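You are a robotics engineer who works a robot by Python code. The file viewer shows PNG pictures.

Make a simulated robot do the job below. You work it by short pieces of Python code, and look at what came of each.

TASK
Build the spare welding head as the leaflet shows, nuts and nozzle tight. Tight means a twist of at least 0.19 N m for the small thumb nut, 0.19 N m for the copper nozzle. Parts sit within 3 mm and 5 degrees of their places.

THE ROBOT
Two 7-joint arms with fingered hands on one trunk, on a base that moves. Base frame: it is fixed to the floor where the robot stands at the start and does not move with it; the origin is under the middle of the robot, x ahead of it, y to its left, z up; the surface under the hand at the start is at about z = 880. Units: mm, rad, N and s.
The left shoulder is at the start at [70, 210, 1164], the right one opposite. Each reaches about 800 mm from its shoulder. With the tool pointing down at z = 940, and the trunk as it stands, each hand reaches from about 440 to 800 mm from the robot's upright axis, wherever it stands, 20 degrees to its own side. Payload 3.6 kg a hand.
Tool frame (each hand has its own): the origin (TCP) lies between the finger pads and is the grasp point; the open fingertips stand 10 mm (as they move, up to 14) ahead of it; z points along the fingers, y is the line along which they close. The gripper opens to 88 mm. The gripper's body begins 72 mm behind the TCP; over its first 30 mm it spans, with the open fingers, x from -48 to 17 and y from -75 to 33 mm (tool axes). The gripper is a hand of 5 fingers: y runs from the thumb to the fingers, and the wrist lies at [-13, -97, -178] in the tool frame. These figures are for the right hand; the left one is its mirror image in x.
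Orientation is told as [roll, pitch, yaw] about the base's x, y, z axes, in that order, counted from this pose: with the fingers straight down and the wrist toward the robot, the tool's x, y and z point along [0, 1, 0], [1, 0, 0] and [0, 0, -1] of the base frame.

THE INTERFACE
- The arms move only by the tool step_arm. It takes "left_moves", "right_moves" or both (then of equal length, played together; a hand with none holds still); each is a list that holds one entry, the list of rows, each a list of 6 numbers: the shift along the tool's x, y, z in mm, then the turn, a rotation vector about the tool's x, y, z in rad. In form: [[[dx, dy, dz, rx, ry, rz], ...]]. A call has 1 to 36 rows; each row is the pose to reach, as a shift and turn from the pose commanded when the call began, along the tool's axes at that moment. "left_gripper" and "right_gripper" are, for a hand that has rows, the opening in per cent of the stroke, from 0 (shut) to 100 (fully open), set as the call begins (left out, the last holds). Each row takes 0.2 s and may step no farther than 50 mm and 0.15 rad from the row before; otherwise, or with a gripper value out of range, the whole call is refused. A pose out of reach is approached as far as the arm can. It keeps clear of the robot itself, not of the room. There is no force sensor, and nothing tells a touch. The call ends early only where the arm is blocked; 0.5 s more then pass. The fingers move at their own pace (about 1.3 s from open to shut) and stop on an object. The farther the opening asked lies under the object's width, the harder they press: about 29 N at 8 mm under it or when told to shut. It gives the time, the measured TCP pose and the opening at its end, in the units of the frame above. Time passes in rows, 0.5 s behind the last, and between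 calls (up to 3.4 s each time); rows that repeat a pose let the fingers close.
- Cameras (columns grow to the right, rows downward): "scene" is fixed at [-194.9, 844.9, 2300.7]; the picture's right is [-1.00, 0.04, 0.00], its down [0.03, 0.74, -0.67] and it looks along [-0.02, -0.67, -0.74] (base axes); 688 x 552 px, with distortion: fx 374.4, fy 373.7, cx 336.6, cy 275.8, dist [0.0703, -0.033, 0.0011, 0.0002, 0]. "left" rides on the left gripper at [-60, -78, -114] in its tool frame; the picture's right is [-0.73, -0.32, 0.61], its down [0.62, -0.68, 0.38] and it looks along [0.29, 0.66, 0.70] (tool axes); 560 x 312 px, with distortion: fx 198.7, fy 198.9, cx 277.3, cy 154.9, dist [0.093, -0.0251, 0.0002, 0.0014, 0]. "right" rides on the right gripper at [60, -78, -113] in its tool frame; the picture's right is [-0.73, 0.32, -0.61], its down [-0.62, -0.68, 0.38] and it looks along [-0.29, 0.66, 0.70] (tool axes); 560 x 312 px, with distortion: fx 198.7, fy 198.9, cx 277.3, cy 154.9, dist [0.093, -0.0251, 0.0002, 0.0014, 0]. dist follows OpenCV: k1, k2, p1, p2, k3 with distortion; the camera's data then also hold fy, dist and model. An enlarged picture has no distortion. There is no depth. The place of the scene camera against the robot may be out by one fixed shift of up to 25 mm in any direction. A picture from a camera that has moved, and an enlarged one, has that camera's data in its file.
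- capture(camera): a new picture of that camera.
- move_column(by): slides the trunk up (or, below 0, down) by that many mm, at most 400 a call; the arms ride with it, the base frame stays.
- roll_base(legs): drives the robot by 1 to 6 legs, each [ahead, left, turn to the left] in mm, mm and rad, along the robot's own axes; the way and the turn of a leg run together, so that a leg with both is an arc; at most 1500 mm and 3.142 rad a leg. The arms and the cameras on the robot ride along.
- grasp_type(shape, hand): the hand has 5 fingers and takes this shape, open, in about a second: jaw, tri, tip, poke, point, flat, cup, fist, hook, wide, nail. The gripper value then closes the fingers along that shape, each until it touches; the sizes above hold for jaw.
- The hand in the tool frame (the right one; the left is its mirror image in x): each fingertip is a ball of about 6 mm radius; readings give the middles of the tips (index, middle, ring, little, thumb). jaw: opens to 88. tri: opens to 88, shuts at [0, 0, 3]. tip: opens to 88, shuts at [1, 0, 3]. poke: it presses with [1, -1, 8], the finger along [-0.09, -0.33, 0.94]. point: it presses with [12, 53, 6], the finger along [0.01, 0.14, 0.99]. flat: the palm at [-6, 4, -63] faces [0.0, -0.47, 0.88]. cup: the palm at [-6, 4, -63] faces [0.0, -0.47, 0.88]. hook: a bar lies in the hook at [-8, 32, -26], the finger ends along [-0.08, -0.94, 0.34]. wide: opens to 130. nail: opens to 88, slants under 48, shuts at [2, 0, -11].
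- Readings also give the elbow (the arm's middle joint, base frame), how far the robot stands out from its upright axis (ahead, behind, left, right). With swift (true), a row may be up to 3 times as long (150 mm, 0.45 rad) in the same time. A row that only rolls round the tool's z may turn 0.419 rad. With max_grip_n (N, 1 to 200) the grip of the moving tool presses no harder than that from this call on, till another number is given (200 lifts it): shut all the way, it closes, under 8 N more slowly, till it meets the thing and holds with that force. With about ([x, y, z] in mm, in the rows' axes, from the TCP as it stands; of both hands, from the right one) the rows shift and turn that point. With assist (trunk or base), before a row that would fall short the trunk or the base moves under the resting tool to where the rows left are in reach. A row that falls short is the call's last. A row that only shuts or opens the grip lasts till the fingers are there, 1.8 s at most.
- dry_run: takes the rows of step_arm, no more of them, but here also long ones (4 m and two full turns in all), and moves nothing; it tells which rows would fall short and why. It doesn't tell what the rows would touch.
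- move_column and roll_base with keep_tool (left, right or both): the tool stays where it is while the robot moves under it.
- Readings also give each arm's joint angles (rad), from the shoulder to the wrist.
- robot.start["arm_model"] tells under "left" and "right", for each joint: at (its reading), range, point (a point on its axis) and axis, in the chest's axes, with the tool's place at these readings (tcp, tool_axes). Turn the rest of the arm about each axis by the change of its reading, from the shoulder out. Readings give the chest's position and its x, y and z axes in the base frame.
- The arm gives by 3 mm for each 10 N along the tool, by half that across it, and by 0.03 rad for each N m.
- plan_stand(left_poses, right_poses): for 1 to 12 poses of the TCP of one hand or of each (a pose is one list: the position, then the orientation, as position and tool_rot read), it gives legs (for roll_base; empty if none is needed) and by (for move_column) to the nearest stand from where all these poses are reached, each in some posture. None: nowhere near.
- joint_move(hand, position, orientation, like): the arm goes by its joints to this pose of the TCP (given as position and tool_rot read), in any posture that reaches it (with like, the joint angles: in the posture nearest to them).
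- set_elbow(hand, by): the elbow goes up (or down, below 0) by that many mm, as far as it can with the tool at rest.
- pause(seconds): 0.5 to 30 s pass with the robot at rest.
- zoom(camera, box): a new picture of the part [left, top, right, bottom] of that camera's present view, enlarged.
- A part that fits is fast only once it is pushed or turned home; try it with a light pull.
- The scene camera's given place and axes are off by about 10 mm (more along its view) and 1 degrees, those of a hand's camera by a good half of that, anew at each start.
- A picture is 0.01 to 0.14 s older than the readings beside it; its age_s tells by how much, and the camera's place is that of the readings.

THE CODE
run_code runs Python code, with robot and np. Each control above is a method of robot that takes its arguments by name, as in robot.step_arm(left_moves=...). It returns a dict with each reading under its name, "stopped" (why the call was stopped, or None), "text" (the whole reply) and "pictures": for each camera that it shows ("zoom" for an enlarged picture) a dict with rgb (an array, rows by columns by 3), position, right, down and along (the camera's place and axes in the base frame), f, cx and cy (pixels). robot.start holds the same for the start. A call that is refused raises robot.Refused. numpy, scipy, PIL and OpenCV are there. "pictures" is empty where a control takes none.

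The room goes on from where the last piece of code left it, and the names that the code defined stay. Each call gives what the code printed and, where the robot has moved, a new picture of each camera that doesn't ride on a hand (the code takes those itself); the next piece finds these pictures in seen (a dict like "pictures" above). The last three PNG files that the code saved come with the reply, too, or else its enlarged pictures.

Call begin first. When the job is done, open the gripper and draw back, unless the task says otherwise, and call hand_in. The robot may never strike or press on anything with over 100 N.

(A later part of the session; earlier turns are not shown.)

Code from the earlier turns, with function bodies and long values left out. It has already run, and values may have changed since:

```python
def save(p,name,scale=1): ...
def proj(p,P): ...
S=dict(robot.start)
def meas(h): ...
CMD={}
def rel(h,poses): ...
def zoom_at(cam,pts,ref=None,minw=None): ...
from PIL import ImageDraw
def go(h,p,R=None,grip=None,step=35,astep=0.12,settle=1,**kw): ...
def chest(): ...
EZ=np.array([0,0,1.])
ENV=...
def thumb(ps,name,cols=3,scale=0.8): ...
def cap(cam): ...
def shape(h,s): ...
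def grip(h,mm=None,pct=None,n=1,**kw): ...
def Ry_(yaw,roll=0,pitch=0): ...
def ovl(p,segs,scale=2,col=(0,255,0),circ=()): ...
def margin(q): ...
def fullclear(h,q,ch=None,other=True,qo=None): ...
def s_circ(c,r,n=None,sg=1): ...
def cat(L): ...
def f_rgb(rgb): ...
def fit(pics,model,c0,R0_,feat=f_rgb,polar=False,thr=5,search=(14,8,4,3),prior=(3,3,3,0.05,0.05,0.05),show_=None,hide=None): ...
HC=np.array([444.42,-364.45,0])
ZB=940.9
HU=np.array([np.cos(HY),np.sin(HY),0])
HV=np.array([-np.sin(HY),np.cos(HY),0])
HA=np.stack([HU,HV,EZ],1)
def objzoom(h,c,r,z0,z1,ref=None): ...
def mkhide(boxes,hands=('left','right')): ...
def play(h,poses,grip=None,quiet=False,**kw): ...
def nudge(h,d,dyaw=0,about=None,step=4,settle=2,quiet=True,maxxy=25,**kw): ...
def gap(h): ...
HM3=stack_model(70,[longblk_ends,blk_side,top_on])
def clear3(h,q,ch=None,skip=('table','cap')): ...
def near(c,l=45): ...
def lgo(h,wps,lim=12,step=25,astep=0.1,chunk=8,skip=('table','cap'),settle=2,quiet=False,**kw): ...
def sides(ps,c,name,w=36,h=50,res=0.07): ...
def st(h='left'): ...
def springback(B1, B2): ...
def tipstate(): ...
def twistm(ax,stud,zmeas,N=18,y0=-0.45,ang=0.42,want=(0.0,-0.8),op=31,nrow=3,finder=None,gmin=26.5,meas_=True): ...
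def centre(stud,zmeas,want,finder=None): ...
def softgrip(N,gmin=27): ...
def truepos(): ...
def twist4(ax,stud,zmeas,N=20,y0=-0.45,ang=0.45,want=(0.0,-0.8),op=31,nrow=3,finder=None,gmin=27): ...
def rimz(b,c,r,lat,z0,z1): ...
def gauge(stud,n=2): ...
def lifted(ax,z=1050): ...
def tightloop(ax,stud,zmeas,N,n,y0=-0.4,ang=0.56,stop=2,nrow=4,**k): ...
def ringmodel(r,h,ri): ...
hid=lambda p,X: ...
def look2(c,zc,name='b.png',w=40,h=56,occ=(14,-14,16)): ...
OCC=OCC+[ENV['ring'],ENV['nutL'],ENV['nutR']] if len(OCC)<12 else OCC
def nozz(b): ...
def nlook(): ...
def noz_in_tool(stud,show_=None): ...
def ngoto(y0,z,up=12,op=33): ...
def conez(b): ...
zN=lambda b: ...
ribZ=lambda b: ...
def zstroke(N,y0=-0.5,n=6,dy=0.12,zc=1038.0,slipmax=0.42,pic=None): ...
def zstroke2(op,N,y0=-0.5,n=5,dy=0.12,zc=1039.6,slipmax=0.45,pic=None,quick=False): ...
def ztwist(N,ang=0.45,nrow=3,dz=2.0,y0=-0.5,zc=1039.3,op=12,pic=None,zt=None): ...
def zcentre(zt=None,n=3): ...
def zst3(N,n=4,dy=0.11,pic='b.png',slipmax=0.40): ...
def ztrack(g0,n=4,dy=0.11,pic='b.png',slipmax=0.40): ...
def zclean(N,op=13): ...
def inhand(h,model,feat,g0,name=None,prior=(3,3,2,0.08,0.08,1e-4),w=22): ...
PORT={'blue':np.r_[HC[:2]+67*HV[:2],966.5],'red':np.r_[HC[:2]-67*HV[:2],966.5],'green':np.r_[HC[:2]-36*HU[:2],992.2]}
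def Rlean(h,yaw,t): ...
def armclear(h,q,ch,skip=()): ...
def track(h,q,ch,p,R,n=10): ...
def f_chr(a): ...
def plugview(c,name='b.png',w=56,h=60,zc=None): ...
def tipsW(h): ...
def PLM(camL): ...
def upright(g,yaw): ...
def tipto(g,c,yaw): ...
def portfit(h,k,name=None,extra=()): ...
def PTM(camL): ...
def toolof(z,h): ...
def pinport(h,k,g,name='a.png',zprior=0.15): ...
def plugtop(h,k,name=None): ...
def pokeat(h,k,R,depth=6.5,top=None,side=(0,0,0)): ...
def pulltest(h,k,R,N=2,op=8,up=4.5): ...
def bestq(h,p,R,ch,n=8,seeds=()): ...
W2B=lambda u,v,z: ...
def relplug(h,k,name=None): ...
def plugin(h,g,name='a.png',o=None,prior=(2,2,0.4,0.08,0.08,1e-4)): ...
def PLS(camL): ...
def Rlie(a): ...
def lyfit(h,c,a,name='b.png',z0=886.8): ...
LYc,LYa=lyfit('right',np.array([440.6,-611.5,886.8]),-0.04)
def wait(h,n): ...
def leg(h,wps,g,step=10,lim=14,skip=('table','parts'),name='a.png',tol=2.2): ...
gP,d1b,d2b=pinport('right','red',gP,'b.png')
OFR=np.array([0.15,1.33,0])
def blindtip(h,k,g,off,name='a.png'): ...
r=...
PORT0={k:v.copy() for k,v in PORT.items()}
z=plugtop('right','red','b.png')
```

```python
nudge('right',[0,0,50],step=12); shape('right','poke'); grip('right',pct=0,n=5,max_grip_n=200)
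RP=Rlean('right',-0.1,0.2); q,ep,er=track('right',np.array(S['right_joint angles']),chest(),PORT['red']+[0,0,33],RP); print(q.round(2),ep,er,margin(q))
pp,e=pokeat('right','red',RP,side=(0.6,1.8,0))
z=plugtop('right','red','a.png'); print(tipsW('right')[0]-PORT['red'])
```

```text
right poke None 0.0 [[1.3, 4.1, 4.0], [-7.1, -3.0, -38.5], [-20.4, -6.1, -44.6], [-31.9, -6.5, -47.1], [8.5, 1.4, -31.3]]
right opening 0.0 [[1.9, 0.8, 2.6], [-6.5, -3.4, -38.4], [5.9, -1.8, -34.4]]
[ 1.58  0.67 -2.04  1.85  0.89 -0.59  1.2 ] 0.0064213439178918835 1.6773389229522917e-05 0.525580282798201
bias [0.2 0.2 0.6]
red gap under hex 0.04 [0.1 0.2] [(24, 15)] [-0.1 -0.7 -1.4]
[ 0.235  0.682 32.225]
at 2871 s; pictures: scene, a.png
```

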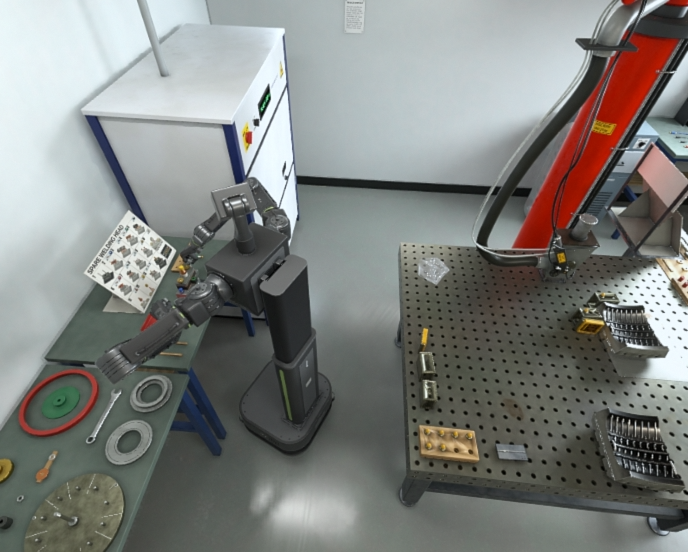

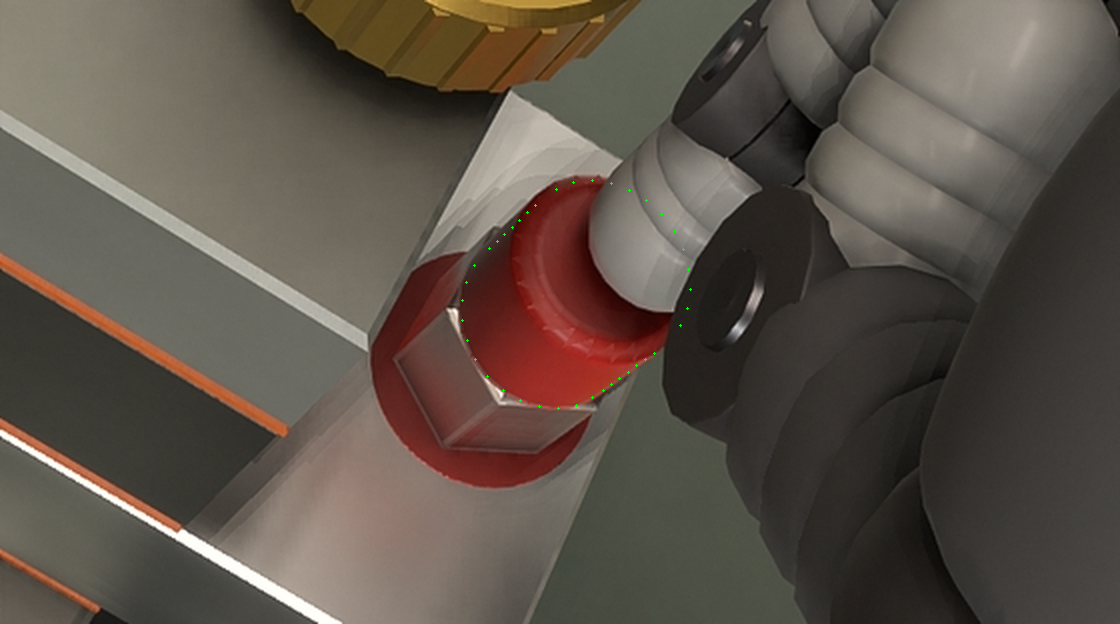

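```python
nudge('right',[0.3,0,-8.5],step=1.5,settle=3); print('give',(meas('right')[0]-CMD['right'][0]-e).round(1),S['right_fingertips'][0])
z=plugtop('right','red','c.png')
nudge('right',[0,0,30],step=4); nudge('right',[0,-15,45],step=12,maxxy=40)
PORT['red']=PORT['red']+[0.2,0.9,0]; 
try: pulltest('right','red',Rlean('right',-0.13,0.2))
finally: PORT['red']=PORT0['red']-OFR
```

```text
give [ 0.6 -1.9  7.3] [2.0, -0.6, 2.0]
red gap under hex -0.02 [0.1 0.3] [(24, 15)] [ 0.1 -1.9  0.5]
right tip None 79.2 [[0.1, 43.5, 3.5], [-6.5, -3.4, -38.4], [-20.4, -5.8, -45.9], [-31.6, -6.7, -52.3], [-0.7, -46.2, 2.3]]
right opening 24.4 [[0.7, 18.2, 4.4], [-6.5, -3.4, -38.4], [0.2, -19.1, 1.8]]
right opening 12.0 [[1.0, 9.5, 3.1], [-7.4, -3.9, -42.8], [-0.2, -14.2, 2.7]]
gap tip 23.7 [ 0.566 -2.204  0.36 ]
red gap under hex 0.89 [-0.1 -0.3] [(19, 15)] [-0.3 -1.3 -0.3]
[ 1.266 -1.304  5.36 ] [[-0.1, 10.9, 3.5], [0.1, -13.6, 2.3]]
red gap under hex 0.56 [-0.1 -0.2] [(14, 11)] [ 0.2 -1.1 -0.5]
at 2889 s; pictures: scene, c.png, a.png, b.png
```

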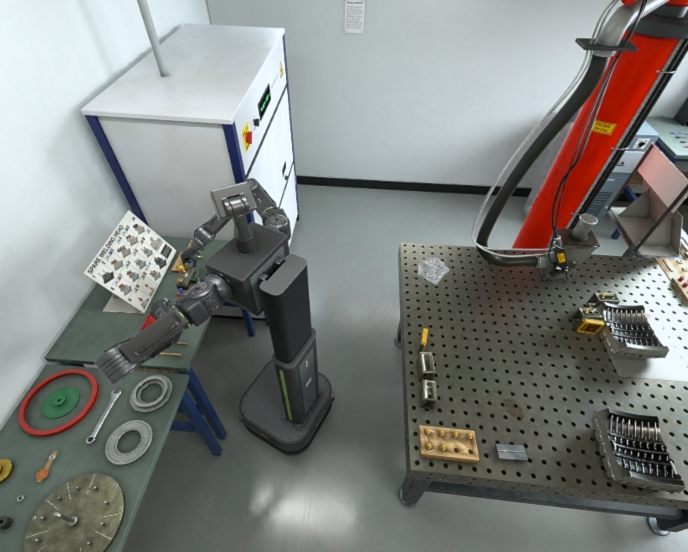

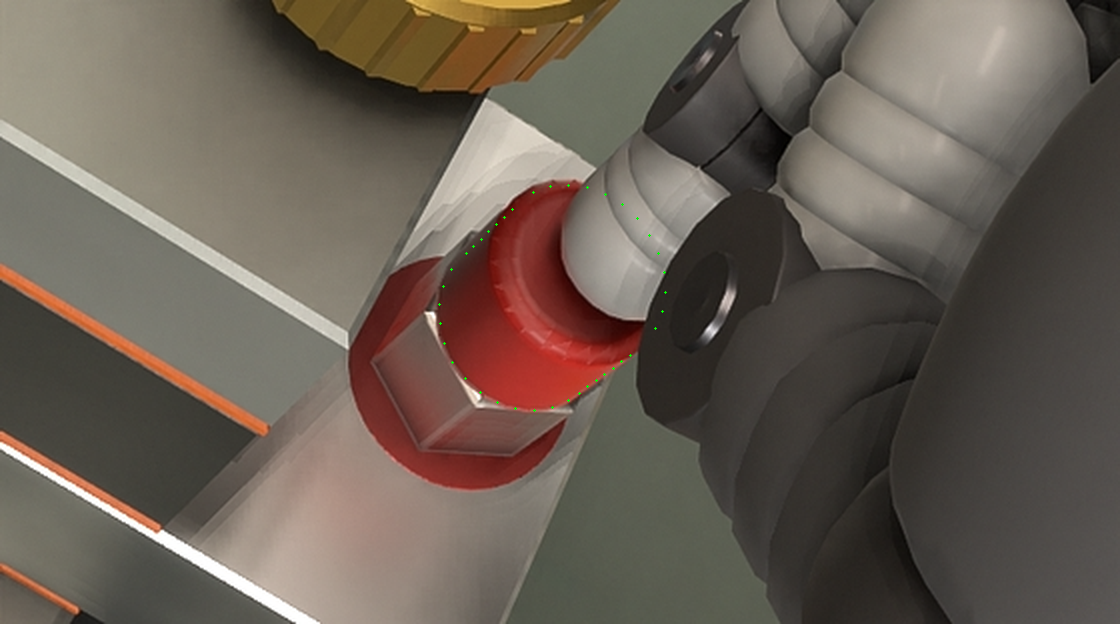

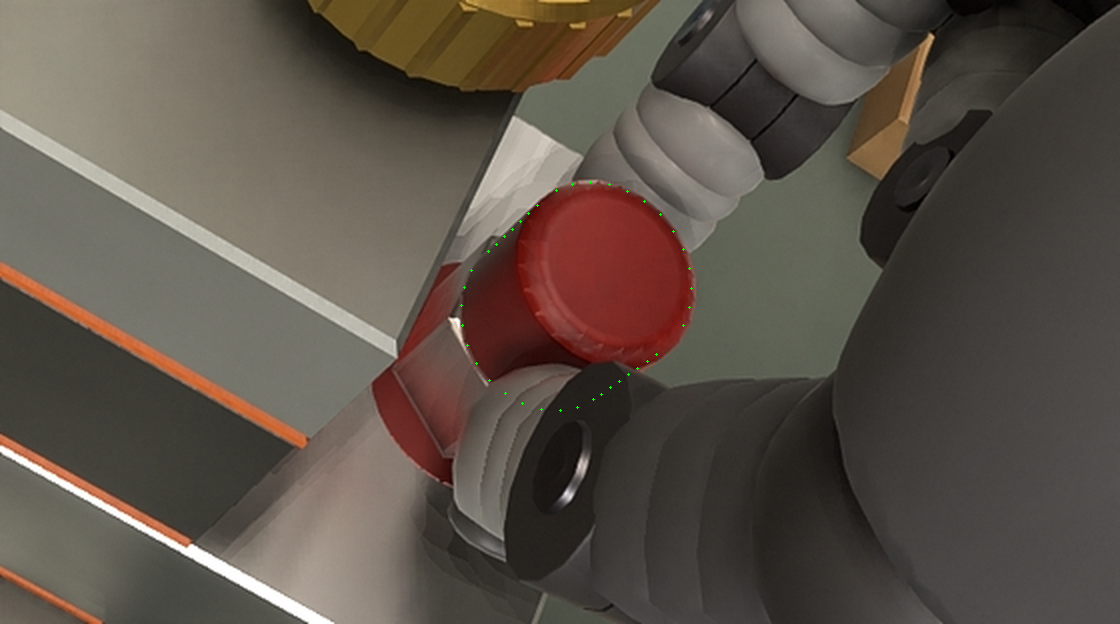

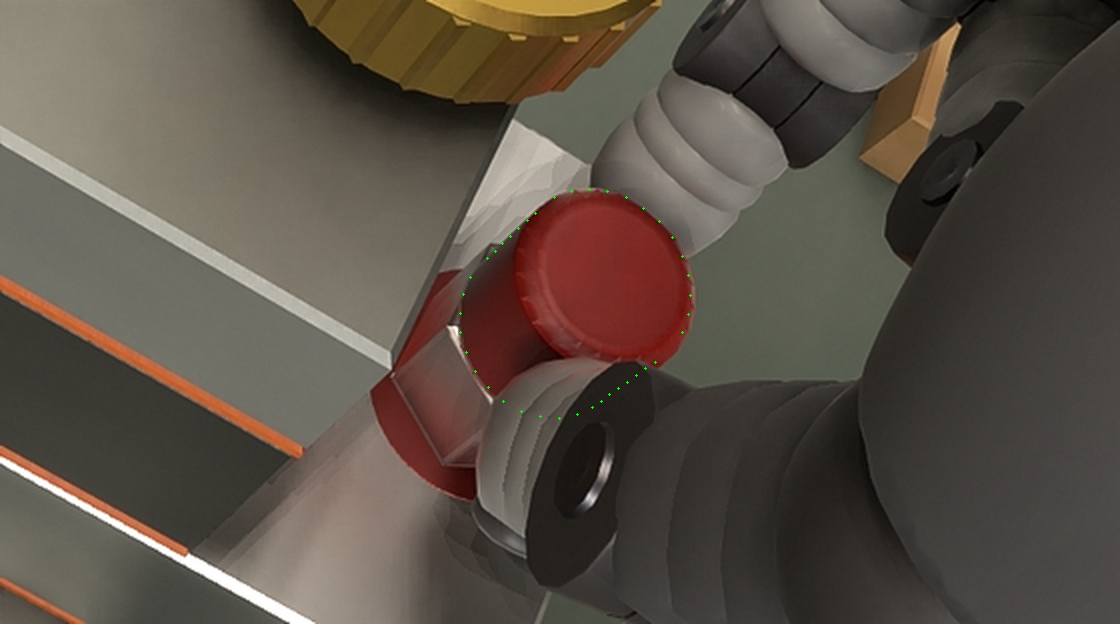

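```python
grip('right',26,n=3,max_grip_n=200); nudge('right',[0,-3,30],step=6); nudge('right',[0,-40,40],step=15,maxxy=50)
ENV['plugR']=(PORT['red'],HA,np.array([-8,-8,0]),np.array([8,8,24])); ENV['parts']=(ENV['parts'][0],ENV['parts'][1],ENV['parts'][2],np.array([22,72,17.]))
LYm=LYc+Rlie(LYa)[:,2]*29; q0=np.array(S['right_joint angles'])
for dz in (0,-50):
  ch=(chest()[0]+[0,0,dz],chest()[1])
  for yw,t in [(-1.61,0),(-1.61,-0.3),(1.53,0),(1.53,-0.2),(1.2,0)]:
    q=q0
    for y_ in np.linspace(-0.13,yw,6): q,ep,er=track('right',q,ch,np.r_[LYm[:2],960],Ry_(y_),n=3)
    q,ep,er=track('right',q,ch,np.r_[LYm[:2],890],Rlean('right',yw,t)); print(dz,yw,t,q.round(2),round(ep,1),round(er,3),'m %.2f'%margin(q),near(armclear('right',q,ch),70))
```

```text
right opening 23.4 [[-0.3, 17.9, 4.4], [-7.2, -3.3, -39.7], [0.8, -19.4, 3.6]]
0 -1.61 0 [ 1.35  0.16 -2.19  0.82  1.17 -1.15  2.05] 0.0 0.0 m 0.27 {'table': (66, 'palm'), 'parts': (65, 'palm'), 'blk2': (68, 'wrist'), 'nutR': (60, 'wrist'), 'plugR': (65, 'wrist')}
0 -1.61 -0.3 [ 1.18 -0.15 -2.21  0.1   1.39 -1.3   1.47] 20.5 0.01 m 0.06 {'table': (68, 'palm'), 'parts': (65, 'palm'), 'nutR': (63, 'fore')}
0 1.53 0 [ 1.25  0.25 -1.93  0.33  2.53 -1.31 -2.19] 42.7 0.188 m 0.11 {}
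0 1.53 -0.2 [ 1.22  0.3  -1.83  0.38  2.51 -1.29 -2.33] 40.9 0.063 m 0.12 {}
0 1.2 0 [ 1.18  0.17 -1.69  0.11  2.39 -1.38 -2.02] 49.8 0.046 m 0.03 {}
-50 -1.61 0 [ 1.51  0.21 -2.25  1.01  1.25 -1.19  2.09] 0.1 0.0 m 0.22 {'table': (66, 'palm'), 'parts': (65, 'palm'), 'blk2': (68, 'wrist'), 'nutR': (60, 'wrist'), 'plugR': (65, 'wrist')}
-50 -1.61 -0.3 [ 1.3  -0.11 -2.25  0.23  1.44 -1.37  1.49] 0.1 0.0 m 0.04 {'table': (63, 'palm'), 'leaf': (57, 'cam'), 'parts': (52, 'palm'), 'nutR': (65, 'fore')}
-50 1.53 0 [ 1.37  0.2  -2.34  0.31  2.86 -1.41 -2.21] 38.3 0.101 m 0.00 {}
-50 1.53 -0.2 [ 1.32  0.3  -1.98  0.37  2.63 -1.3  -2.31] 11.3 0.112 m 0.11 {}
-50 1.2 0 [ 1.32  0.32 -1.91  0.43  2.56 -1.28 -1.89] 26.7 0.045 m 0.13 {}
at 2894 s; pictures: scene
```

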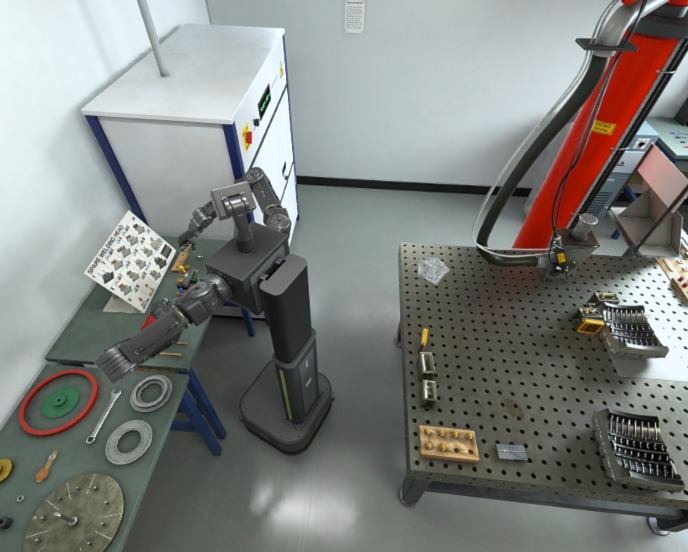

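```python
RL=Ry_(LYa-np.pi/2)
lgo('right',[(W2B(150,230,1050),Ry_(-0.6)),(W2B(160,170,1010),Ry_(-1.2)),(np.r_[LYm[:2],965],RL)],lim=22,step=25,skip=('table',))
def lymeas(h,c,a,R,s,zs=(945,930,918,908),z0=886.8):
    m=c+Rlie(a)[:,2]*s; D=[]
    for zz in zs:
        lgo(h,[(np.r_[m[:2],zz],R)],lim=8,step=8,skip=('table',),settle=3,quiet=True)
        c2,a2=lyfit(h,c,a,'a.png',z0); zt=cap(h); D.append(np.r_[c2[:2],a2,toolof(zt,h)[0]-CMD[h][0]])
    D=np.array(D); print(D.round(2)); D=D.mean(0); return np.r_[D[:2],z0],D[2],D[3:]
LYc,LYa,eL=lymeas('right',LYc,LYa,RL,29); print(LYc,LYa,eL)
```

```text
right t 2899.2 W [168.5 155.3 965.2] err [-1.2 -1.2  0.2] gap 26.7 q [ 1.52  0.29 -2.1   1.11  1.14 -1.31  2.07] {}
pin tip [ 439.4 -615.   886.8] heading 0.089 [(30, 18)]
pin tip [ 441.2 -610.6  886.8] heading -0.035 [(30, 21)]
pin tip [ 440.2 -610.2  886.8] heading -0.045 [(29, 20)]
pin tip [ 439.8 -611.2  886.8] heading -0.032 [(27, 20)]
[[ 439.43 -614.99    0.09   -0.51   -1.38    2.06]
 [ 441.25 -610.63   -0.04    1.12   -2.23    1.22]
 [ 440.23 -610.24   -0.04    0.32   -1.93    0.01]
 [ 439.79 -611.17   -0.03    0.22   -1.79   -0.11]]
[ 440.174 -611.757  886.8  ] -0.0057984472183296755 [ 0.288 -1.834  0.797]
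at 2904 s; pictures: scene, a.png
```

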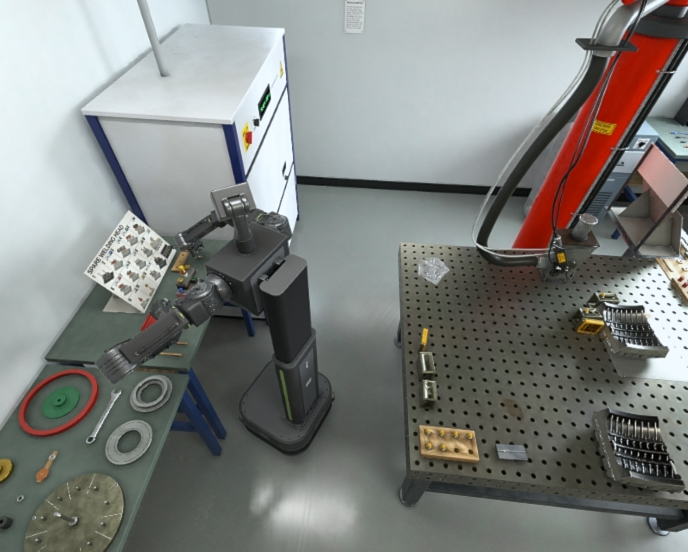

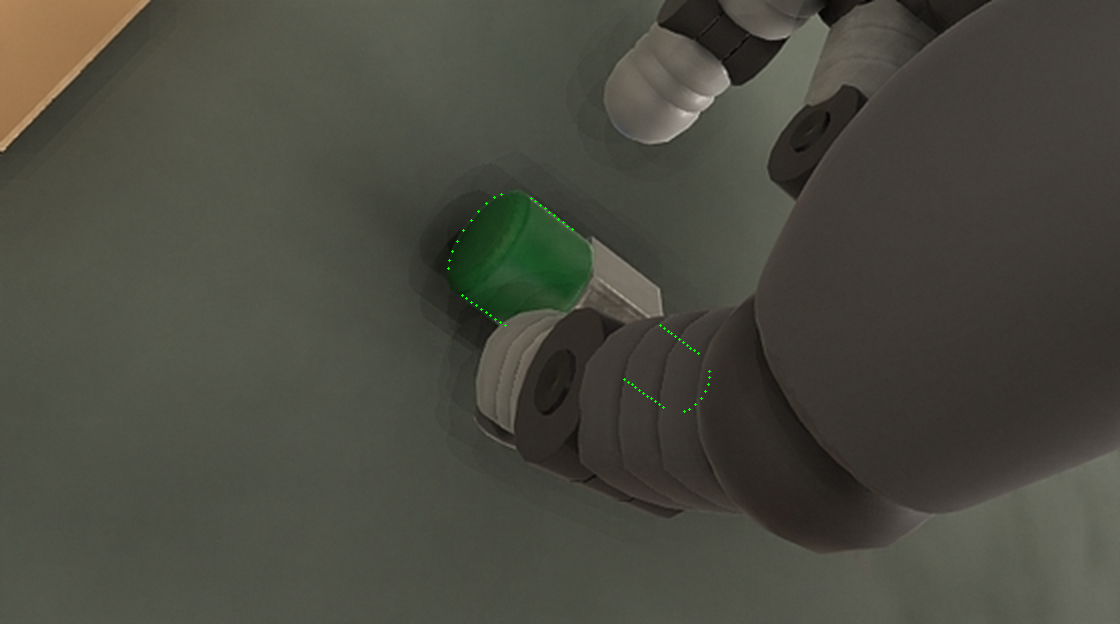

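```python
LYc=np.array([440.4,-610.7,886.8]); LYa=-0.037; RL=Ry_(LYa-np.pi/2); eL=np.array([0.5,-2.0,0.4])
m=LYc+Rlie(LYa)[:,2]*28.5; p=np.r_[m[:2],0]-RL@np.array([0,-0.8,0]); p[2]=889.4
go('right',p-eL+[0,0,6],RL,step=4,settle=1,quiet=True); go('right',p-eL,RL,step=2,settle=2,quiet=True); print(meas('right')[0]-p)
grip('right',pct=0,n=5,max_grip_n=5); st('right')
a=objzoom('right',m,24,880,900)
nudge('right',[0,0,6],step=2,settle=3); st('right'); print(np.array(S['right_fingertips'])[[0,4]].tolist())
b=objzoom('right',m,24,880,900); thumb([a,b],'a.png',2,1.3)
z=zoom_at('scene',[m+[a_,b_,0] for a_ in(-60,60) for b_ in(-60,60)]); save(z,'b.png',1)
```

```text
[-1.251  1.154  1.7  ]
right opening 7.8 [[0.5, 10.5, 4.1], [-6.0, -3.1, -46.5], [0.3, -11.9, 3.3]]
t 2908.5 tcp [ 467.5 -611.6  891.4] cmd [ 468.4 -610.6  889. ] yaw -1.608 cmd -1.608 gap 15.6 q [ 1.34  0.2  -2.1   0.88  1.08 -1.2   2.06]
t 2909.8 tcp [ 468.1 -611.4  895.7] cmd [ 468.4 -610.6  895. ] yaw -1.608 cmd -1.608 gap 16.3 q [ 1.35  0.21 -2.1   0.9   1.08 -1.22  2.06]
[[1.8, 9.5, 4.2], [0.6, -13.2, 3.6]]
at 2910 s; pictures: scene, a.png, b.png
```

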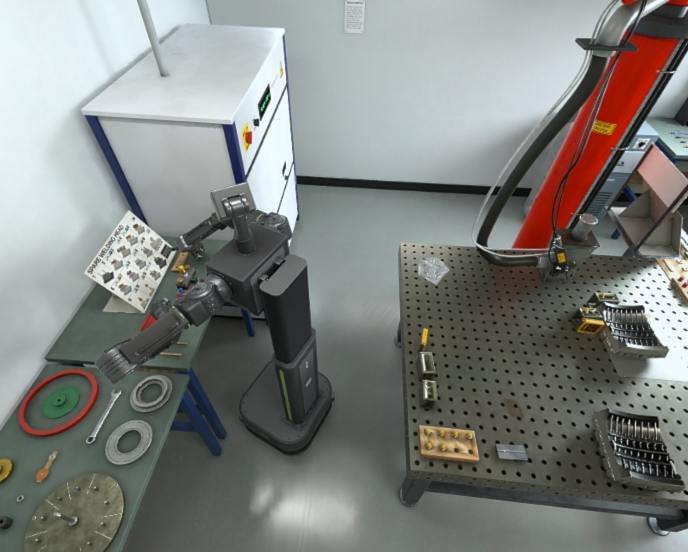

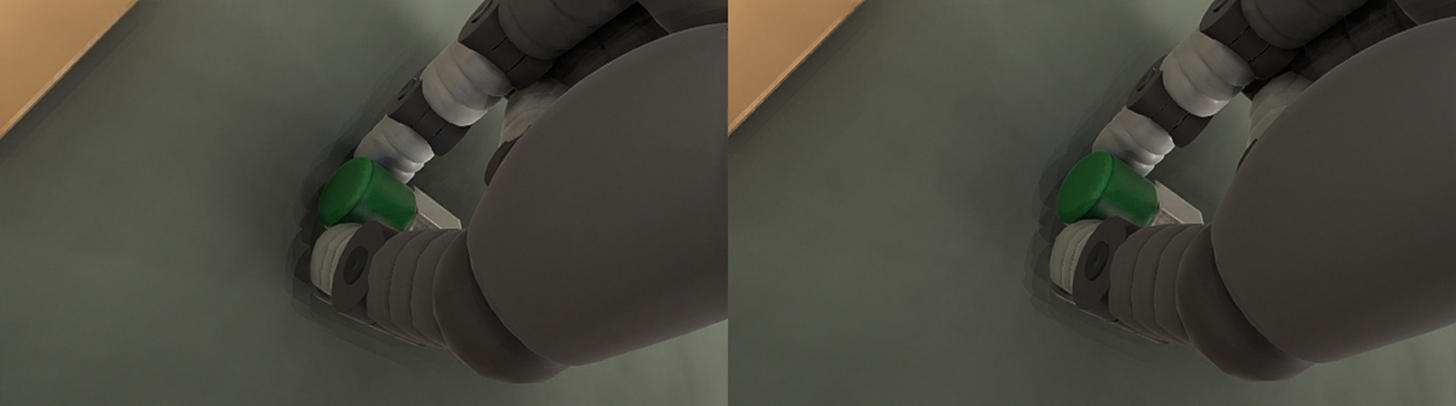

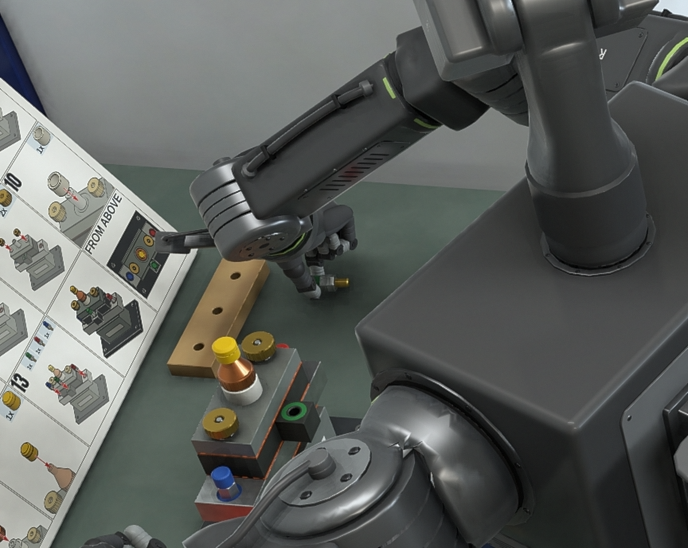

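```python
HOLE={'g':np.array([541.7,-618.8,896.]),'r':np.array([547.9,-574.2,896.]),'b':np.array([553.3,-529.6,896.])}
q0=np.array(S['right_joint angles']); out=[]
def qeval(q,ch):
    a=armclear('right',q,ch); f=fullclear('right',q,ch); return round(margin(q),2),near(a,60),round(f['torso'])
for dz in (0,-60):
  ch=(chest()[0]+[0,0,dz],chest()[1])
  for (u,v) in [(160,140),(110,150)]:
    for yw in (-0.8,-0.4,0,0.4,0.8):
        q=q0; P=W2B(u,v,890)
        for y_ in np.linspace(-1.6,yw,6): q,ep,er=track('right',q,ch,P,Ry_(y_),n=3)
        q,ep,er=track('right',q,ch,P,Rlean('right',yw,-0.7)); print('pick',dz,u,v,yw,q.round(2),round(ep,1),round(er,2),*qeval(q,ch))
  for k in 'rb':
    for yw in (-1.2,-0.8,-0.4,0):
        q=q0
        for y_ in np.linspace(-1.6,yw,4): q,ep,er=track('right',q,ch,HOLE[k]+[0,0,22],Ry_(y_),n=3)
        q,ep,er=track('right',q,ch,HOLE[k]+[0,0,22],Rlean('right',yw,0.9)); print('put',dz,k,yw,q.round(2),round(ep,1),round(er,2),*qeval(q,ch))
```

```text
pick 0 160 140 -0.8 [ 1.28  0.09 -2.19  0.77  0.85 -1.23  1.19] 0.0 0.0 0.18 {'table': (40, 'cam'), 'head': (39, 'cam'), 'parts': (37, 'palm'), 'studR': (32, 'wrist'), 'blk1': (22, 'cam'), 'blk2': (23, 'wrist'), 'nutR': (20, 'wrist'), 'ring': (58, 'wrist'), 'noz': (58, 'wrist'), 'plugR': (19, 'wrist')} 156
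pick 0 160 140 -0.4 [ 1.31  0.32 -2.12  1.16  0.5  -1.1   1.14] 0.0 0.0 0.32 {'table': (40, 'cam'), 'head': (40, 'cam'), 'parts': (44, 'palm'), 'studR': (43, 'wrist'), 'blk1': (13, 'cam'), 'blk2': (37, 'wrist'), 'nutR': (32, 'wrist'), 'plugR': (24, 'cam')} 185
pick 0 160 140 0 [ 1.24  0.54 -1.99  1.34  0.2  -0.84  0.93] 0.0 0.0 0.57 {'table': (40, 'cam'), 'parts': (56, 'palm'), 'blk1': (50, 'cam')} 207
pick 0 160 140 0.4 [ 0.99  0.7  -1.58  1.36  0.2  -0.47  0.31] 0.0 0.0 0.95 {'table': (40, 'cam')} 215
pick 0 160 140 0.8 [ 1.07  0.74 -1.67  1.23  1.81 -0.14 -1.46] 0.1 0.0 0.89 {'table': (40, 'cam')} 227
pick 0 110 150 -0.8 [ 1.4   0.21 -2.32  1.16  0.86 -1.31  1.43] 0.0 0.0 0.1 {'table': (40, 'cam'), 'head': (24, 'cam'), 'studR': (18, 'wrist'), 'blk1': (-3, 'cam'), 'blk2': (14, 'wrist'), 'lug': (58, 'wrist'), 'stub': (52, 'wrist'), 'nutR': (7, 'wrist'), 'ring': (47, 'wrist'), 'noz': (47, 'wrist'), 'noztip': (53, 'wrist'), 'capon': (54, 'wrist'), 'plugR': (9, 'wrist')} 178
pick 0 110 150 -0.4 [ 1.34  0.44 -2.17  1.43  0.42 -1.22  1.26] 0.0 0.0 0.2 {'table': (40, 'cam'), 'head': (36, 'cam'), 'studR': (56, 'cam'), 'blk1': (17, 'cam'), 'blk2': (42, 'wrist'), 'nutR': (44, 'wrist'), 'plugR': (37, 'cam')} 199
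pick 0 110 150 0 [ 1.22  0.67 -1.99  1.57  0.1  -0.96  0.98] 0.0 0.0 0.45 {'table': (40, 'cam')} 205
pick 0 110 150 0.4 [ 1.39  0.72 -2.26  1.58 -0.19 -0.57  1.12] 0.0 0.0 0.3 {'table': (45, 'cam')} 225
pick 0 110 150 0.8 [ 1.23  0.85 -2.    1.47 -0.68 -0.07  1.16] 0.0 0.0 0.57 {'table': (49, 'palm')} 244
put 0 r -1.2 [ 0.98  0.51 -1.54  1.15 -0.1  -0.51  2.67] 0.1 0.0 0.33 {'table': (43, 'palm'), 'parts': (41, 'palm')} 184
put 0 r -0.8 [ 1.17  0.47 -1.9   0.9   0.99  0.12  1.68] 0.0 0.0 0.66 {'table': (43, 'palm'), 'parts': (30, 'palm')} 193
put 0 r -0.4 [ 0.97  0.23 -0.89  0.33  2.13 -0.84 -0.53] 21.6 0.01 0.3 {'table': (46, 'palm'), 'parts': (29, 'palm')} 151
put 0 r 0 [ 1.07  0.18 -1.05  0.15  2.24 -1.22 -0.76] 78.9 0.03 0.12 {'parts': (53, 'palm')} 154
put 0 b -1.2 [ 0.99 -0.4  -2.57  0.03  0.82 -0.55  2.78] 124.3 0.26 0.0 {'table': (27, 'palm'), 'leaf': (25, 'palm'), 'head': (15, 'wrist'), 'parts': (29, 'palm'), 'studL': (-4, 'fore'), 'studR': (4, 'fore'), 'blk1': (-6, 'wrist'), 'blk2': (-35, 'fore'), 'lug': (4, 'fore'), 'stub': (-43, 'fore'), 'nutL': (-15, 'fore'), 'nutR': (-5, 'fore'), 'ring': (-42, 'fore'), 'noz': (-45, 'fore'), 'noztip': (-43, 'fore'), 'capon': (-23, 'fore'), 'plugB': (21, 'fore'), 'plugR': (33, 'fore')} 71
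put 0 b -0.8 [ 1.28  0.42 -2.14  1.05  2.09  0.22  0.77] 0.0 0.0 0.43 {'table': (43, 'palm'), 'parts': (30, 'palm')} 195
put 0 b -0.4 [ 1.06  0.07 -1.25  0.03  2.56 -0.87 -0.69] 1.7 0.0 0.0 {'table': (42, 'palm'), 'parts': (25, 'palm')} 137
put 0 b 0 [ 1.02  0.24 -1.18  0.39  2.33 -1.08 -0.65] 58.5 0.02 0.33 {'parts': (44, 'palm')} 153
pick -60 160 140 -0.8 [ 1.49  0.15 -2.29  1.02  0.98 -1.29  1.24] 0.0 0.0 0.12 {'table': (40, 'cam'), 'head': (39, 'cam'), 'parts': (37, 'palm'), 'studR': (32, 'wrist'), 'blk1': (22, 'cam'), 'blk2': (23, 'wrist'), 'nutR': (20, 'wrist'), 'ring': (58, 'wrist'), 'noz': (58, 'wrist'), 'plugR': (19, 'wrist')} 177
pick -60 160 140 -0.4 [ 1.48  0.38 -2.17  1.34  0.6  -1.16  1.13] 0.0 0.0 0.25 {'table': (40, 'cam'), 'head': (40, 'cam'), 'parts': (44, 'palm'), 'studR': (43, 'wrist'), 'blk1': (13, 'cam'), 'blk2': (37, 'wrist'), 'nutR': (32, 'wrist'), 'plugR': (24, 'cam')} 201
pick -60 160 140 0 [ 1.41  0.6  -2.04  1.51  0.32 -0.91  0.88] 0.0 0.0 0.5 {'table': (40, 'cam'), 'parts': (56, 'palm'), 'blk1': (50, 'cam')} 220
pick -60 160 140 0.4 [ 1.24  0.78 -1.78  1.53  0.31 -0.54  0.39] 0.0 0.0 0.79 {'table': (40, 'cam')} 232
pick -60 160 140 0.8 [ 1.34  0.81 -1.92  1.41  1.46 -0.12 -0.93] 0.0 0.0 0.64 {'table': (40, 'cam')} 247
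pick -60 110 150 -0.8 [ 1.6   0.23 -2.4   1.35  0.98 -1.34  1.45] 0.0 0.0 0.08 {'table': (40, 'cam'), 'head': (24, 'cam'), 'studR': (18, 'wrist'), 'blk1': (-3, 'cam'), 'blk2': (14, 'wrist'), 'lug': (58, 'wrist'), 'stub': (52, 'wrist'), 'nutR': (7, 'wrist'), 'ring': (47, 'wrist'), 'noz': (47, 'wrist'), 'noztip': (53, 'wrist'), 'capon': (54, 'wrist'), 'plugR': (9, 'wrist')} 188
pick -60 110 150 -0.4 [ 1.53  0.48 -2.23  1.6   0.53 -1.27  1.25] 0.0 0.0 0.15 {'table': (40, 'cam'), 'head': (36, 'cam'), 'studR': (56, 'cam'), 'blk1': (17, 'cam'), 'blk2': (42, 'wrist'), 'nutR': (44, 'wrist'), 'plugR': (37, 'cam')} 208
pick -60 110 150 0 [ 1.39  0.73 -2.03  1.74  0.22 -1.02  0.92] 0.0 0.0 0.39 {'table': (40, 'cam')} 211
pick -60 110 150 0.4 [ 1.21  0.91 -1.79  1.75  0.18 -0.61  0.48] 0.0 0.0 0.77 {'table': (45, 'cam')} 223
pick -60 110 150 0.8 [ 1.21  0.98 -1.77  1.63  0.94 -0.19 -0.53] 0.1 0.0 0.79 {'table': (49, 'palm')} 249
put -60 r -1.2 [ 1.16  0.59 -1.68  1.35  0.07 -0.61  2.66] 0.0 0.0 0.34 {'table': (43, 'palm'), 'parts': (41, 'palm')} 211
put -60 r -0.8 [ 1.24  0.6  -1.8   1.13  0.92 -0.04  1.7 ] 0.0 0.0 0.77 {'table': (43, 'palm'), 'parts': (30, 'palm')} 216
put -60 r -0.4 [ 1.06  0.37 -1.18  0.56  2.29 -0.77 -0.34] 0.0 0.0 0.52 {'table': (43, 'palm'), 'parts': (27, 'palm')} 177
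put -60 r 0 [ 1.17  0.19 -1.18  0.14  2.34 -1.27 -0.68] 55.9 0.03 0.1 {'table': (58, 'palm'), 'parts': (41, 'palm')} 164
put -60 b -1.2 [ 1.16  0.54 -1.7   1.43  0.05 -0.73  2.7 ] 0.1 0.0 0.3 {'table': (43, 'palm'), 'parts': (41, 'palm'), 'studR': (49, 'cam'), 'blk1': (33, 'flange'), 'blk2': (41, 'cam'), 'nutR': (37, 'cam'), 'plugR': (30, 'flange')} 201
put -60 b -0.8 [ 1.16  0.59 -1.65  1.26  0.47 -0.2   2.05] 0.0 0.0 0.92 {'table': (43, 'palm'), 'parts': (30, 'palm')} 211
put -60 b -0.4 [ 1.03  0.45 -1.26  0.84  2.22 -0.59 -0.15] 0.0 0.0 0.65 {'table': (43, 'palm'), 'parts': (26, 'palm')} 184
put -60 b 0 [ 1.16  0.13 -1.19  0.14  2.34 -1.22 -0.67] 35.3 0.02 0.11 {'table': (51, 'palm'), 'parts': (34, 'palm')} 157
at 2910 s; pictures: none, as the robot has not moved
```

```python
def gapt(h): F=np.array(S[h+'_fingertips']); return round(float(F[0,1]-F[4,1]),1)
P1=W2B(165,140,0)
nudge('right',[0,0,3],step=3,settle=0)
lgo('right',[(np.r_[P1[:2],898],Ry_(-0.8))],lim=8,step=10,astep=0.08,skip=('table',),chunk=12); print(gapt('right')); assert gapt('right')>19
lgo('right',[(np.r_[P1[:2],898],Ry_(0.0))],lim=8,step=10,astep=0.08,skip=('table',),chunk=12); print(gapt('right')); assert gapt('right')>19
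a=objzoom('right',P1+[0,0,890],24,880,900)
nudge('right',[0,0,-8.5],step=2,settle=2); st('right')
grip('right',24,n=3,max_grip_n=200); nudge('right',[0,0,30],step=5)
b=objzoom('right',P1+[0,0,890],34,880,900); thumb([a,b],'a.png',2,1.3)
```

```text
right t 2913.4 W [161.6 141.3 897. ] err [-1.2 -1.4 -1. ] gap 15.3 q [ 1.42  0.49 -2.15  1.22  0.8  -0.72  1.6 ] {'parts': 23.3}
21.7
right t 2916.1 W [161.9 140.9 897.7] err [-0.9 -1.8 -0.3] gap 14.5 q [ 1.31  0.6  -1.94  1.06  1.77 -0.36 -0.19] {'parts': 20.8}
20.8
t 2917.5 tcp [ 459.7 -626.2  890.6] cmd [ 460.6 -625.3  889.5] yaw -0.001 cmd 0.000 gap 14.5 q [ 1.28  0.59 -1.93  1.03  1.78 -0.36 -0.22]
right opening 26.3 [[0.1, 17.7, 3.3], [-7.2, -3.0, -39.5], [0.5, -19.0, 1.8]]
at 2922 s; pictures: scene, a.png
```

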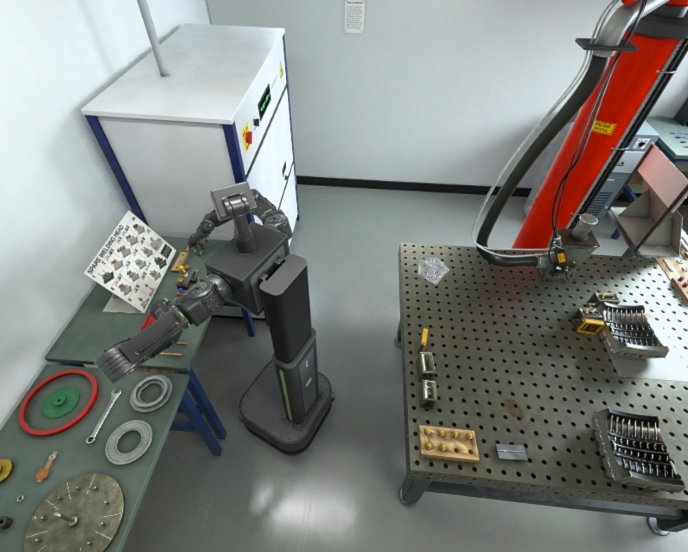

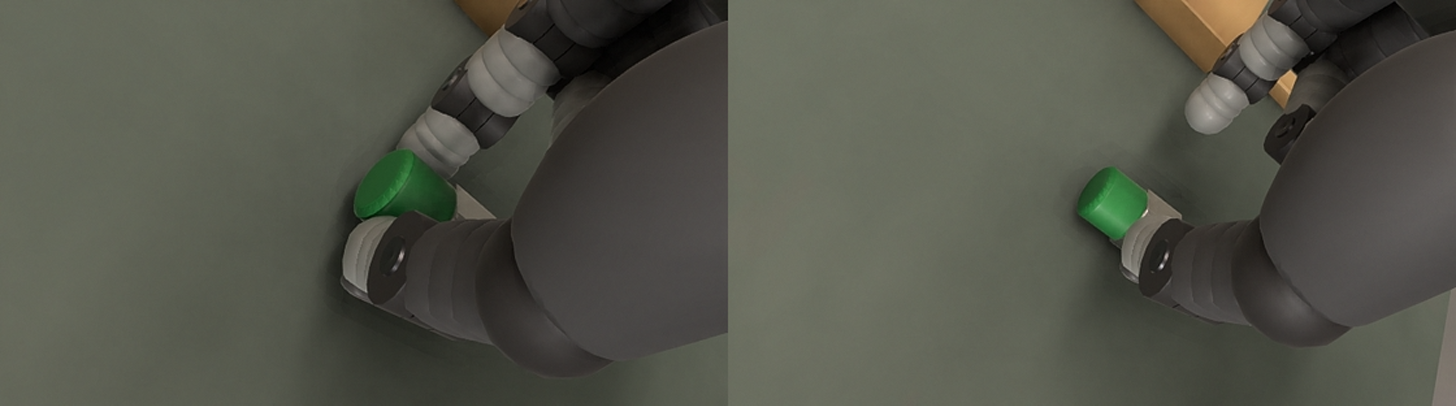

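```python
LYa=np.pi/2; LYc=np.array([459.3,-626.2-28.5,886.8]); D=[]
for d in ([0,-45,925],[3,-42,932],[-2,-48,928]):
    lgo('right',[(np.r_[P1[:2]+d[:2],d[2]],Ry_(0.0))],lim=8,step=12,skip=('table',),settle=3,quiet=True)
    c2,a2=lyfit('right',LYc,LYa,'a.png'); D.append(np.r_[c2[:2],a2])
D=np.mean(D,0); LYc=np.r_[D[:2],886.8]; LYa=D[2]; print(LYc,LYa)
```

```text
pin tip [ 459.7 -656.   886.8] heading 1.548 [(60, 52)]
pin tip [ 460.4 -655.6  886.8] heading 1.622 [(47, 32)]
pin tip [ 460.9 -654.8  886.8] heading 1.623 [(47, 32)]
[ 460.321 -655.494  886.8  ] 1.5975465671485243
at 2925 s; pictures: scene, a.png
```

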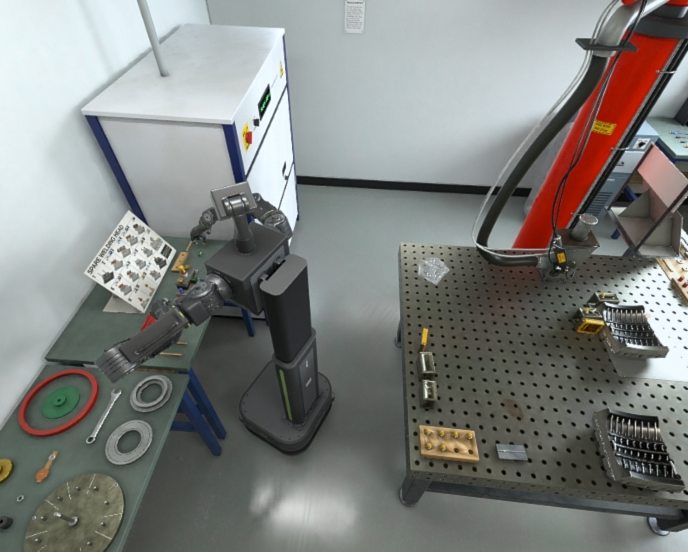

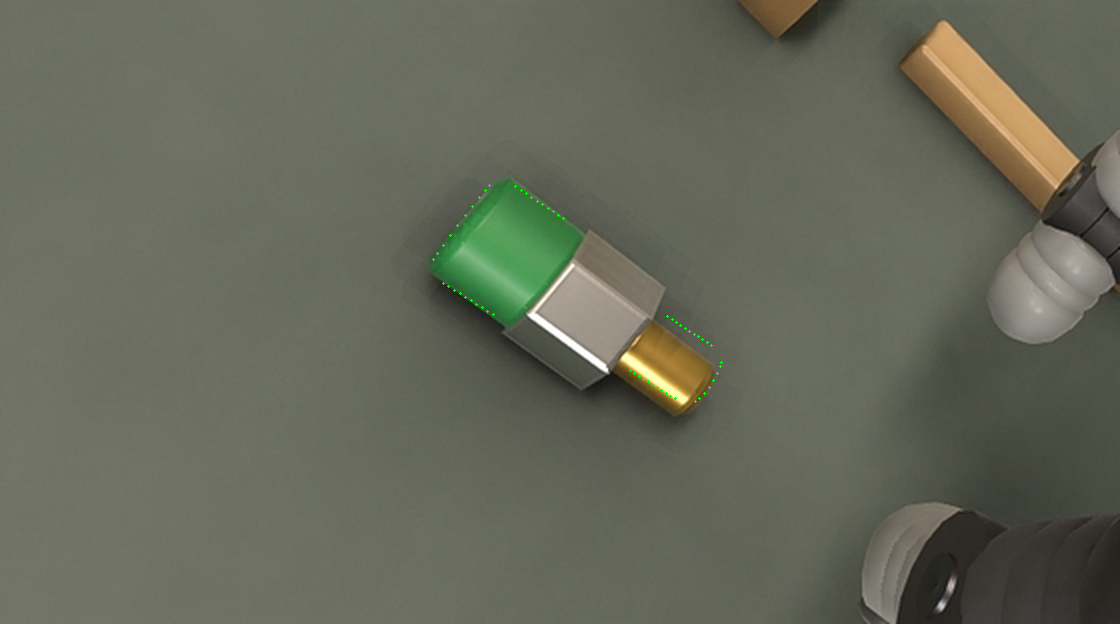

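```python
mG=np.array([459.6,-627.0,887.3]); YG=1.548-np.pi/2; TG=0.78; RL=Rlean('right',YG,-TG); PT=np.array([0.5,-1.0,3.6])
lgo('right',[(np.r_[mG[:2],940],Ry_(YG)),(mG+[0,0,40]-RL@PT,RL)],lim=10,step=12,astep=0.09,skip=(),settle=3)
def standup(p0,hole,yaw1,lean1,n=15,zend=8):
    ps=[]; H=hole+[0,0,28.5+zend]
    for s in np.linspace(0,1,n+1)[1:]:
        R=Rlean('right',YG+(yaw1-YG)*s,-TG+(lean1+TG)*s); k=np.clip((s-0.25)/0.75,0,1); k=k*k*(3-2*k)
        c=np.r_[p0[:2]+(H[:2]-p0[:2])*k,p0[2]+(H[2]+4-p0[2])*min(1,s*2.0)-4*max(0,(s-0.8)/0.2)]; ps.append((c-R@PT,R))
    return ps
ps=standup(mG+[0,0,8],HOLE['r'],-1.15,np.pi/2-TG); q=np.array(S['right_joint angles'])
for p,R in ps:
    q,ep,er=track('right',q,chest(),p,R,n=2); print(q.round(2),round(ep,1),'m %.2f'%margin(q),near(clear3('right',q,None,()),30))
print(robot.dry_run(right_moves=[rel('right',[(mG-RL@PT,RL)]+ps)])['text'][:300])
```

```text
right t 2929.0 W [162.9 142.3 930.9] err [ 0.3 -1.1  0.7] gap 26.4 q [ 1.36  0.52 -2.06  1.44  0.23 -0.98  0.94] {'table': 37.2, 'parts': 35.9, 'blk1': 41.3}
[ 1.29  0.5  -2.    1.33  0.3  -0.91  0.95] 0.0 m 0.51 {'table': (11.4, 'fing'), 'parts': (20.4, 'fing')}
[ 1.3   0.52 -1.96  1.32  0.42 -0.89  0.94] 0.0 m 0.53 {'table': (17.6, 'fing'), 'parts': (23.6, 'fing')}
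[ 1.31  0.54 -1.92  1.31  0.52 -0.87  0.95] 0.0 m 0.55 {'table': (23.8, 'fing'), 'parts': (27.1, 'fing')}
[ 1.31  0.56 -1.88  1.31  0.61 -0.85  0.96] 0.0 m 0.57 {}
[ 1.31  0.58 -1.84  1.3   0.69 -0.83  0.98] 0.0 m 0.58 {}
[ 1.31  0.58 -1.8   1.28  0.76 -0.81  1.02] 0.0 m 0.60 {}
[ 1.3   0.59 -1.76  1.26  0.81 -0.79  1.07] 0.0 m 0.62 {}
[ 1.28  0.58 -1.72  1.24  0.84 -0.76  1.13] 0.0 m 0.65 {}
[ 1.25  0.57 -1.68  1.22  0.84 -0.73  1.22] 0.0 m 0.68 {}
[ 1.22  0.56 -1.64  1.2   0.81 -0.69  1.33] 0.0 m 0.72 {}
[ 1.18  0.55 -1.59  1.19  0.76 -0.66  1.46] 0.0 m 0.75 {}
[ 1.13  0.54 -1.54  1.19  0.67 -0.63  1.61] 0.0 m 0.79 {}
[ 1.07  0.54 -1.47  1.19  0.54 -0.6   1.77] 0.0 m 0.81 {'parts': (29.4, 'fing')}
[ 0.99  0.53 -1.39  1.2   0.38 -0.58  1.94] 0.0 m 0.83 {'parts': (27.3, 'fing')}
[ 0.9   0.52 -1.28  1.21  0.19 -0.57  2.11] 0.0 m 0.84 {'parts': (24.3, 'fing')}
every row is in reach
right fingertips at the last pose, as now bent (base frame): [[554.0, -593.0, 933.0], [514.0, -588.0, 958.0], [498.0, -592.0, 953.0], [489.0, -595.0, 950.0], [539.0, -560.0, 934.0]]
at 2929 s; pictures: scene
```

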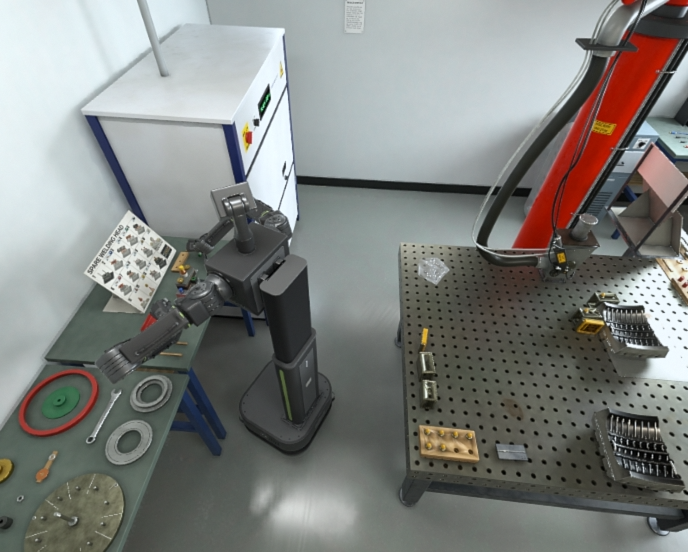

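```python
lgo('right',[ps[2]],lim=10,step=12,skip=(),quiet=True)
r=play('right',ps[3:]+[ps[-1]]*2,quiet=True); assert not r['stopped']; st('right')
def HOM(camL): return cat([s_circ([0,0,0],5.3,36),s_circ([0,0,-0.8],4.5,30)])
def holefit(h,c,name='a.png',extra=()):
    z=objzoom(h,c,14,c[2]-2,c[2]+6); c2,_,info=fit([z],HOM,c,np.eye(3),f_rgb,False,5,search=(40,20,10,5,3),prior=(4,4,0.01,1e-4,1e-4,1e-4),show_=name,hide=mkhide(list(extra),(h,)))
    e=toolof(z,h)[0]-CMD[h][0]; print('hole',c2.round(1),'arm err',e.round(1),info); return c2,e
HD=[holefit('right',HOLE['r'])]
for dz in (-3,-3,-3): nudge('right',[0,0,dz],step=3,settle=2); HD.append(holefit('right',HOLE['r']))
print(np.mean([h[0] for h in HD],0),np.mean([h[1] for h in HD],0))
```

```text
t 2933.3 tcp [ 545.9 -577.2  934.9] cmd [ 545.7 -576.3  934.7] yaw -1.153 cmd -1.150 gap 26.4 q [ 0.92  0.52 -1.32  1.22  0.2  -0.58  2.14]
Traceback (most recent call last):
  File "code446", line 7, in <module>
    HD=[holefit('right',HOLE['r'])]
        ~~~~~~~^^^^^^^^^^^^^^^^^^^
  File "code446", line 5, in holefit
    z=objzoom(h,c,14,c[2]-2,c[2]+6); c2,_,info=fit([z],HOM,c,np.eye(3),f_rgb,False,5,search=(40,20,10,5,3),prior=(4,4,0.01,1e-4,1e-4,1e-4),show_=name,hide=mkhide(list(extra),(h,)))
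                                               ~~~^^^^^^^^^^^^^^^^^^^^^^^^^^^^^^^^^^^^^^^^^^^^^^^^^^^^^^^^^^^^^^^^^^^^^^^^^^^^^^^^^^^^^^^^^^^^^^^^^^^^^^^^^^^^^^^^^^^^^^^^^^^^^^^^^^
  File "code56", line 42, in fit
    x=least_squares(res,x,x_scale=[1,1,1,.02,.02,.02]).x
      ~~~~~~~~~~~~~^^^^^^^^^^^^^^^^^^^^^^^^^^^^^^^^^^^
  File "code56", line 39, in res
    c,R=pose(x); r=np.concatenate([((proj(p,c+X@R.T)-e)*n).sum(1) for p,X,e,n in D if len(X)])
                   ~~~~~~~~~~~~~~^^^^^^^^^^^^^^^^^^^^^^^^^^^^^^^^^^^^^^^^^^^^^^^^^^^^^^^^^^^^^
ValueError: need at least one array to concatenate
at 2933 s; pictures: scene, 5109_zoom.png
```

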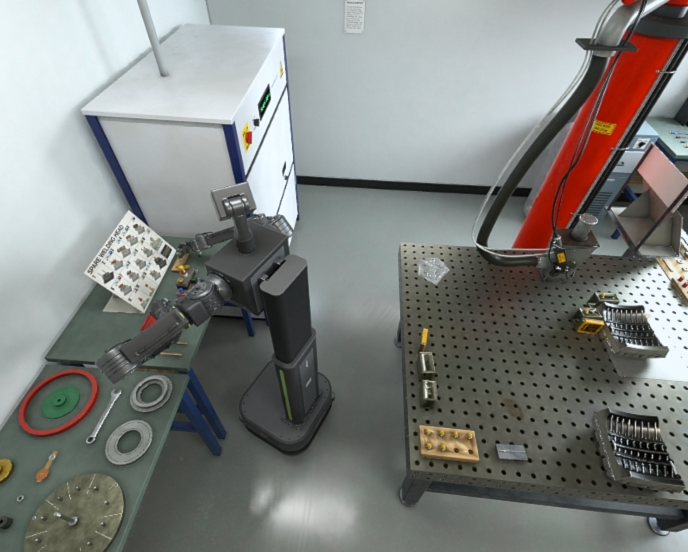

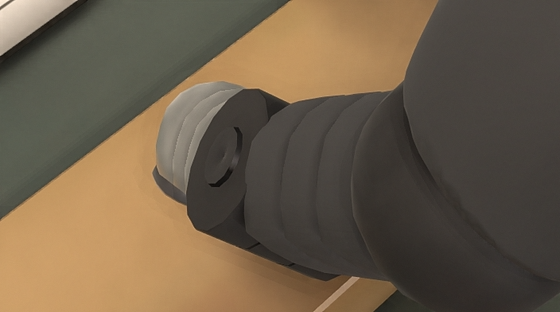

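```python
sc=cap('scene'); z=zoom_at('scene',[HOLE['r']+[a_,b_,c_] for a_ in(-30,30) for b_ in(-30,30) for c_ in (0,40)],sc); save(z,'a.png',1.5); print(z['f'],z['rgb'].shape)
sides((z,),HOLE['r']+[0,0,15],'b.png',100,100,0.125)
```

```text
2192.3 (548, 688, 3)
at 2933 s; pictures: a.png, b.png
```

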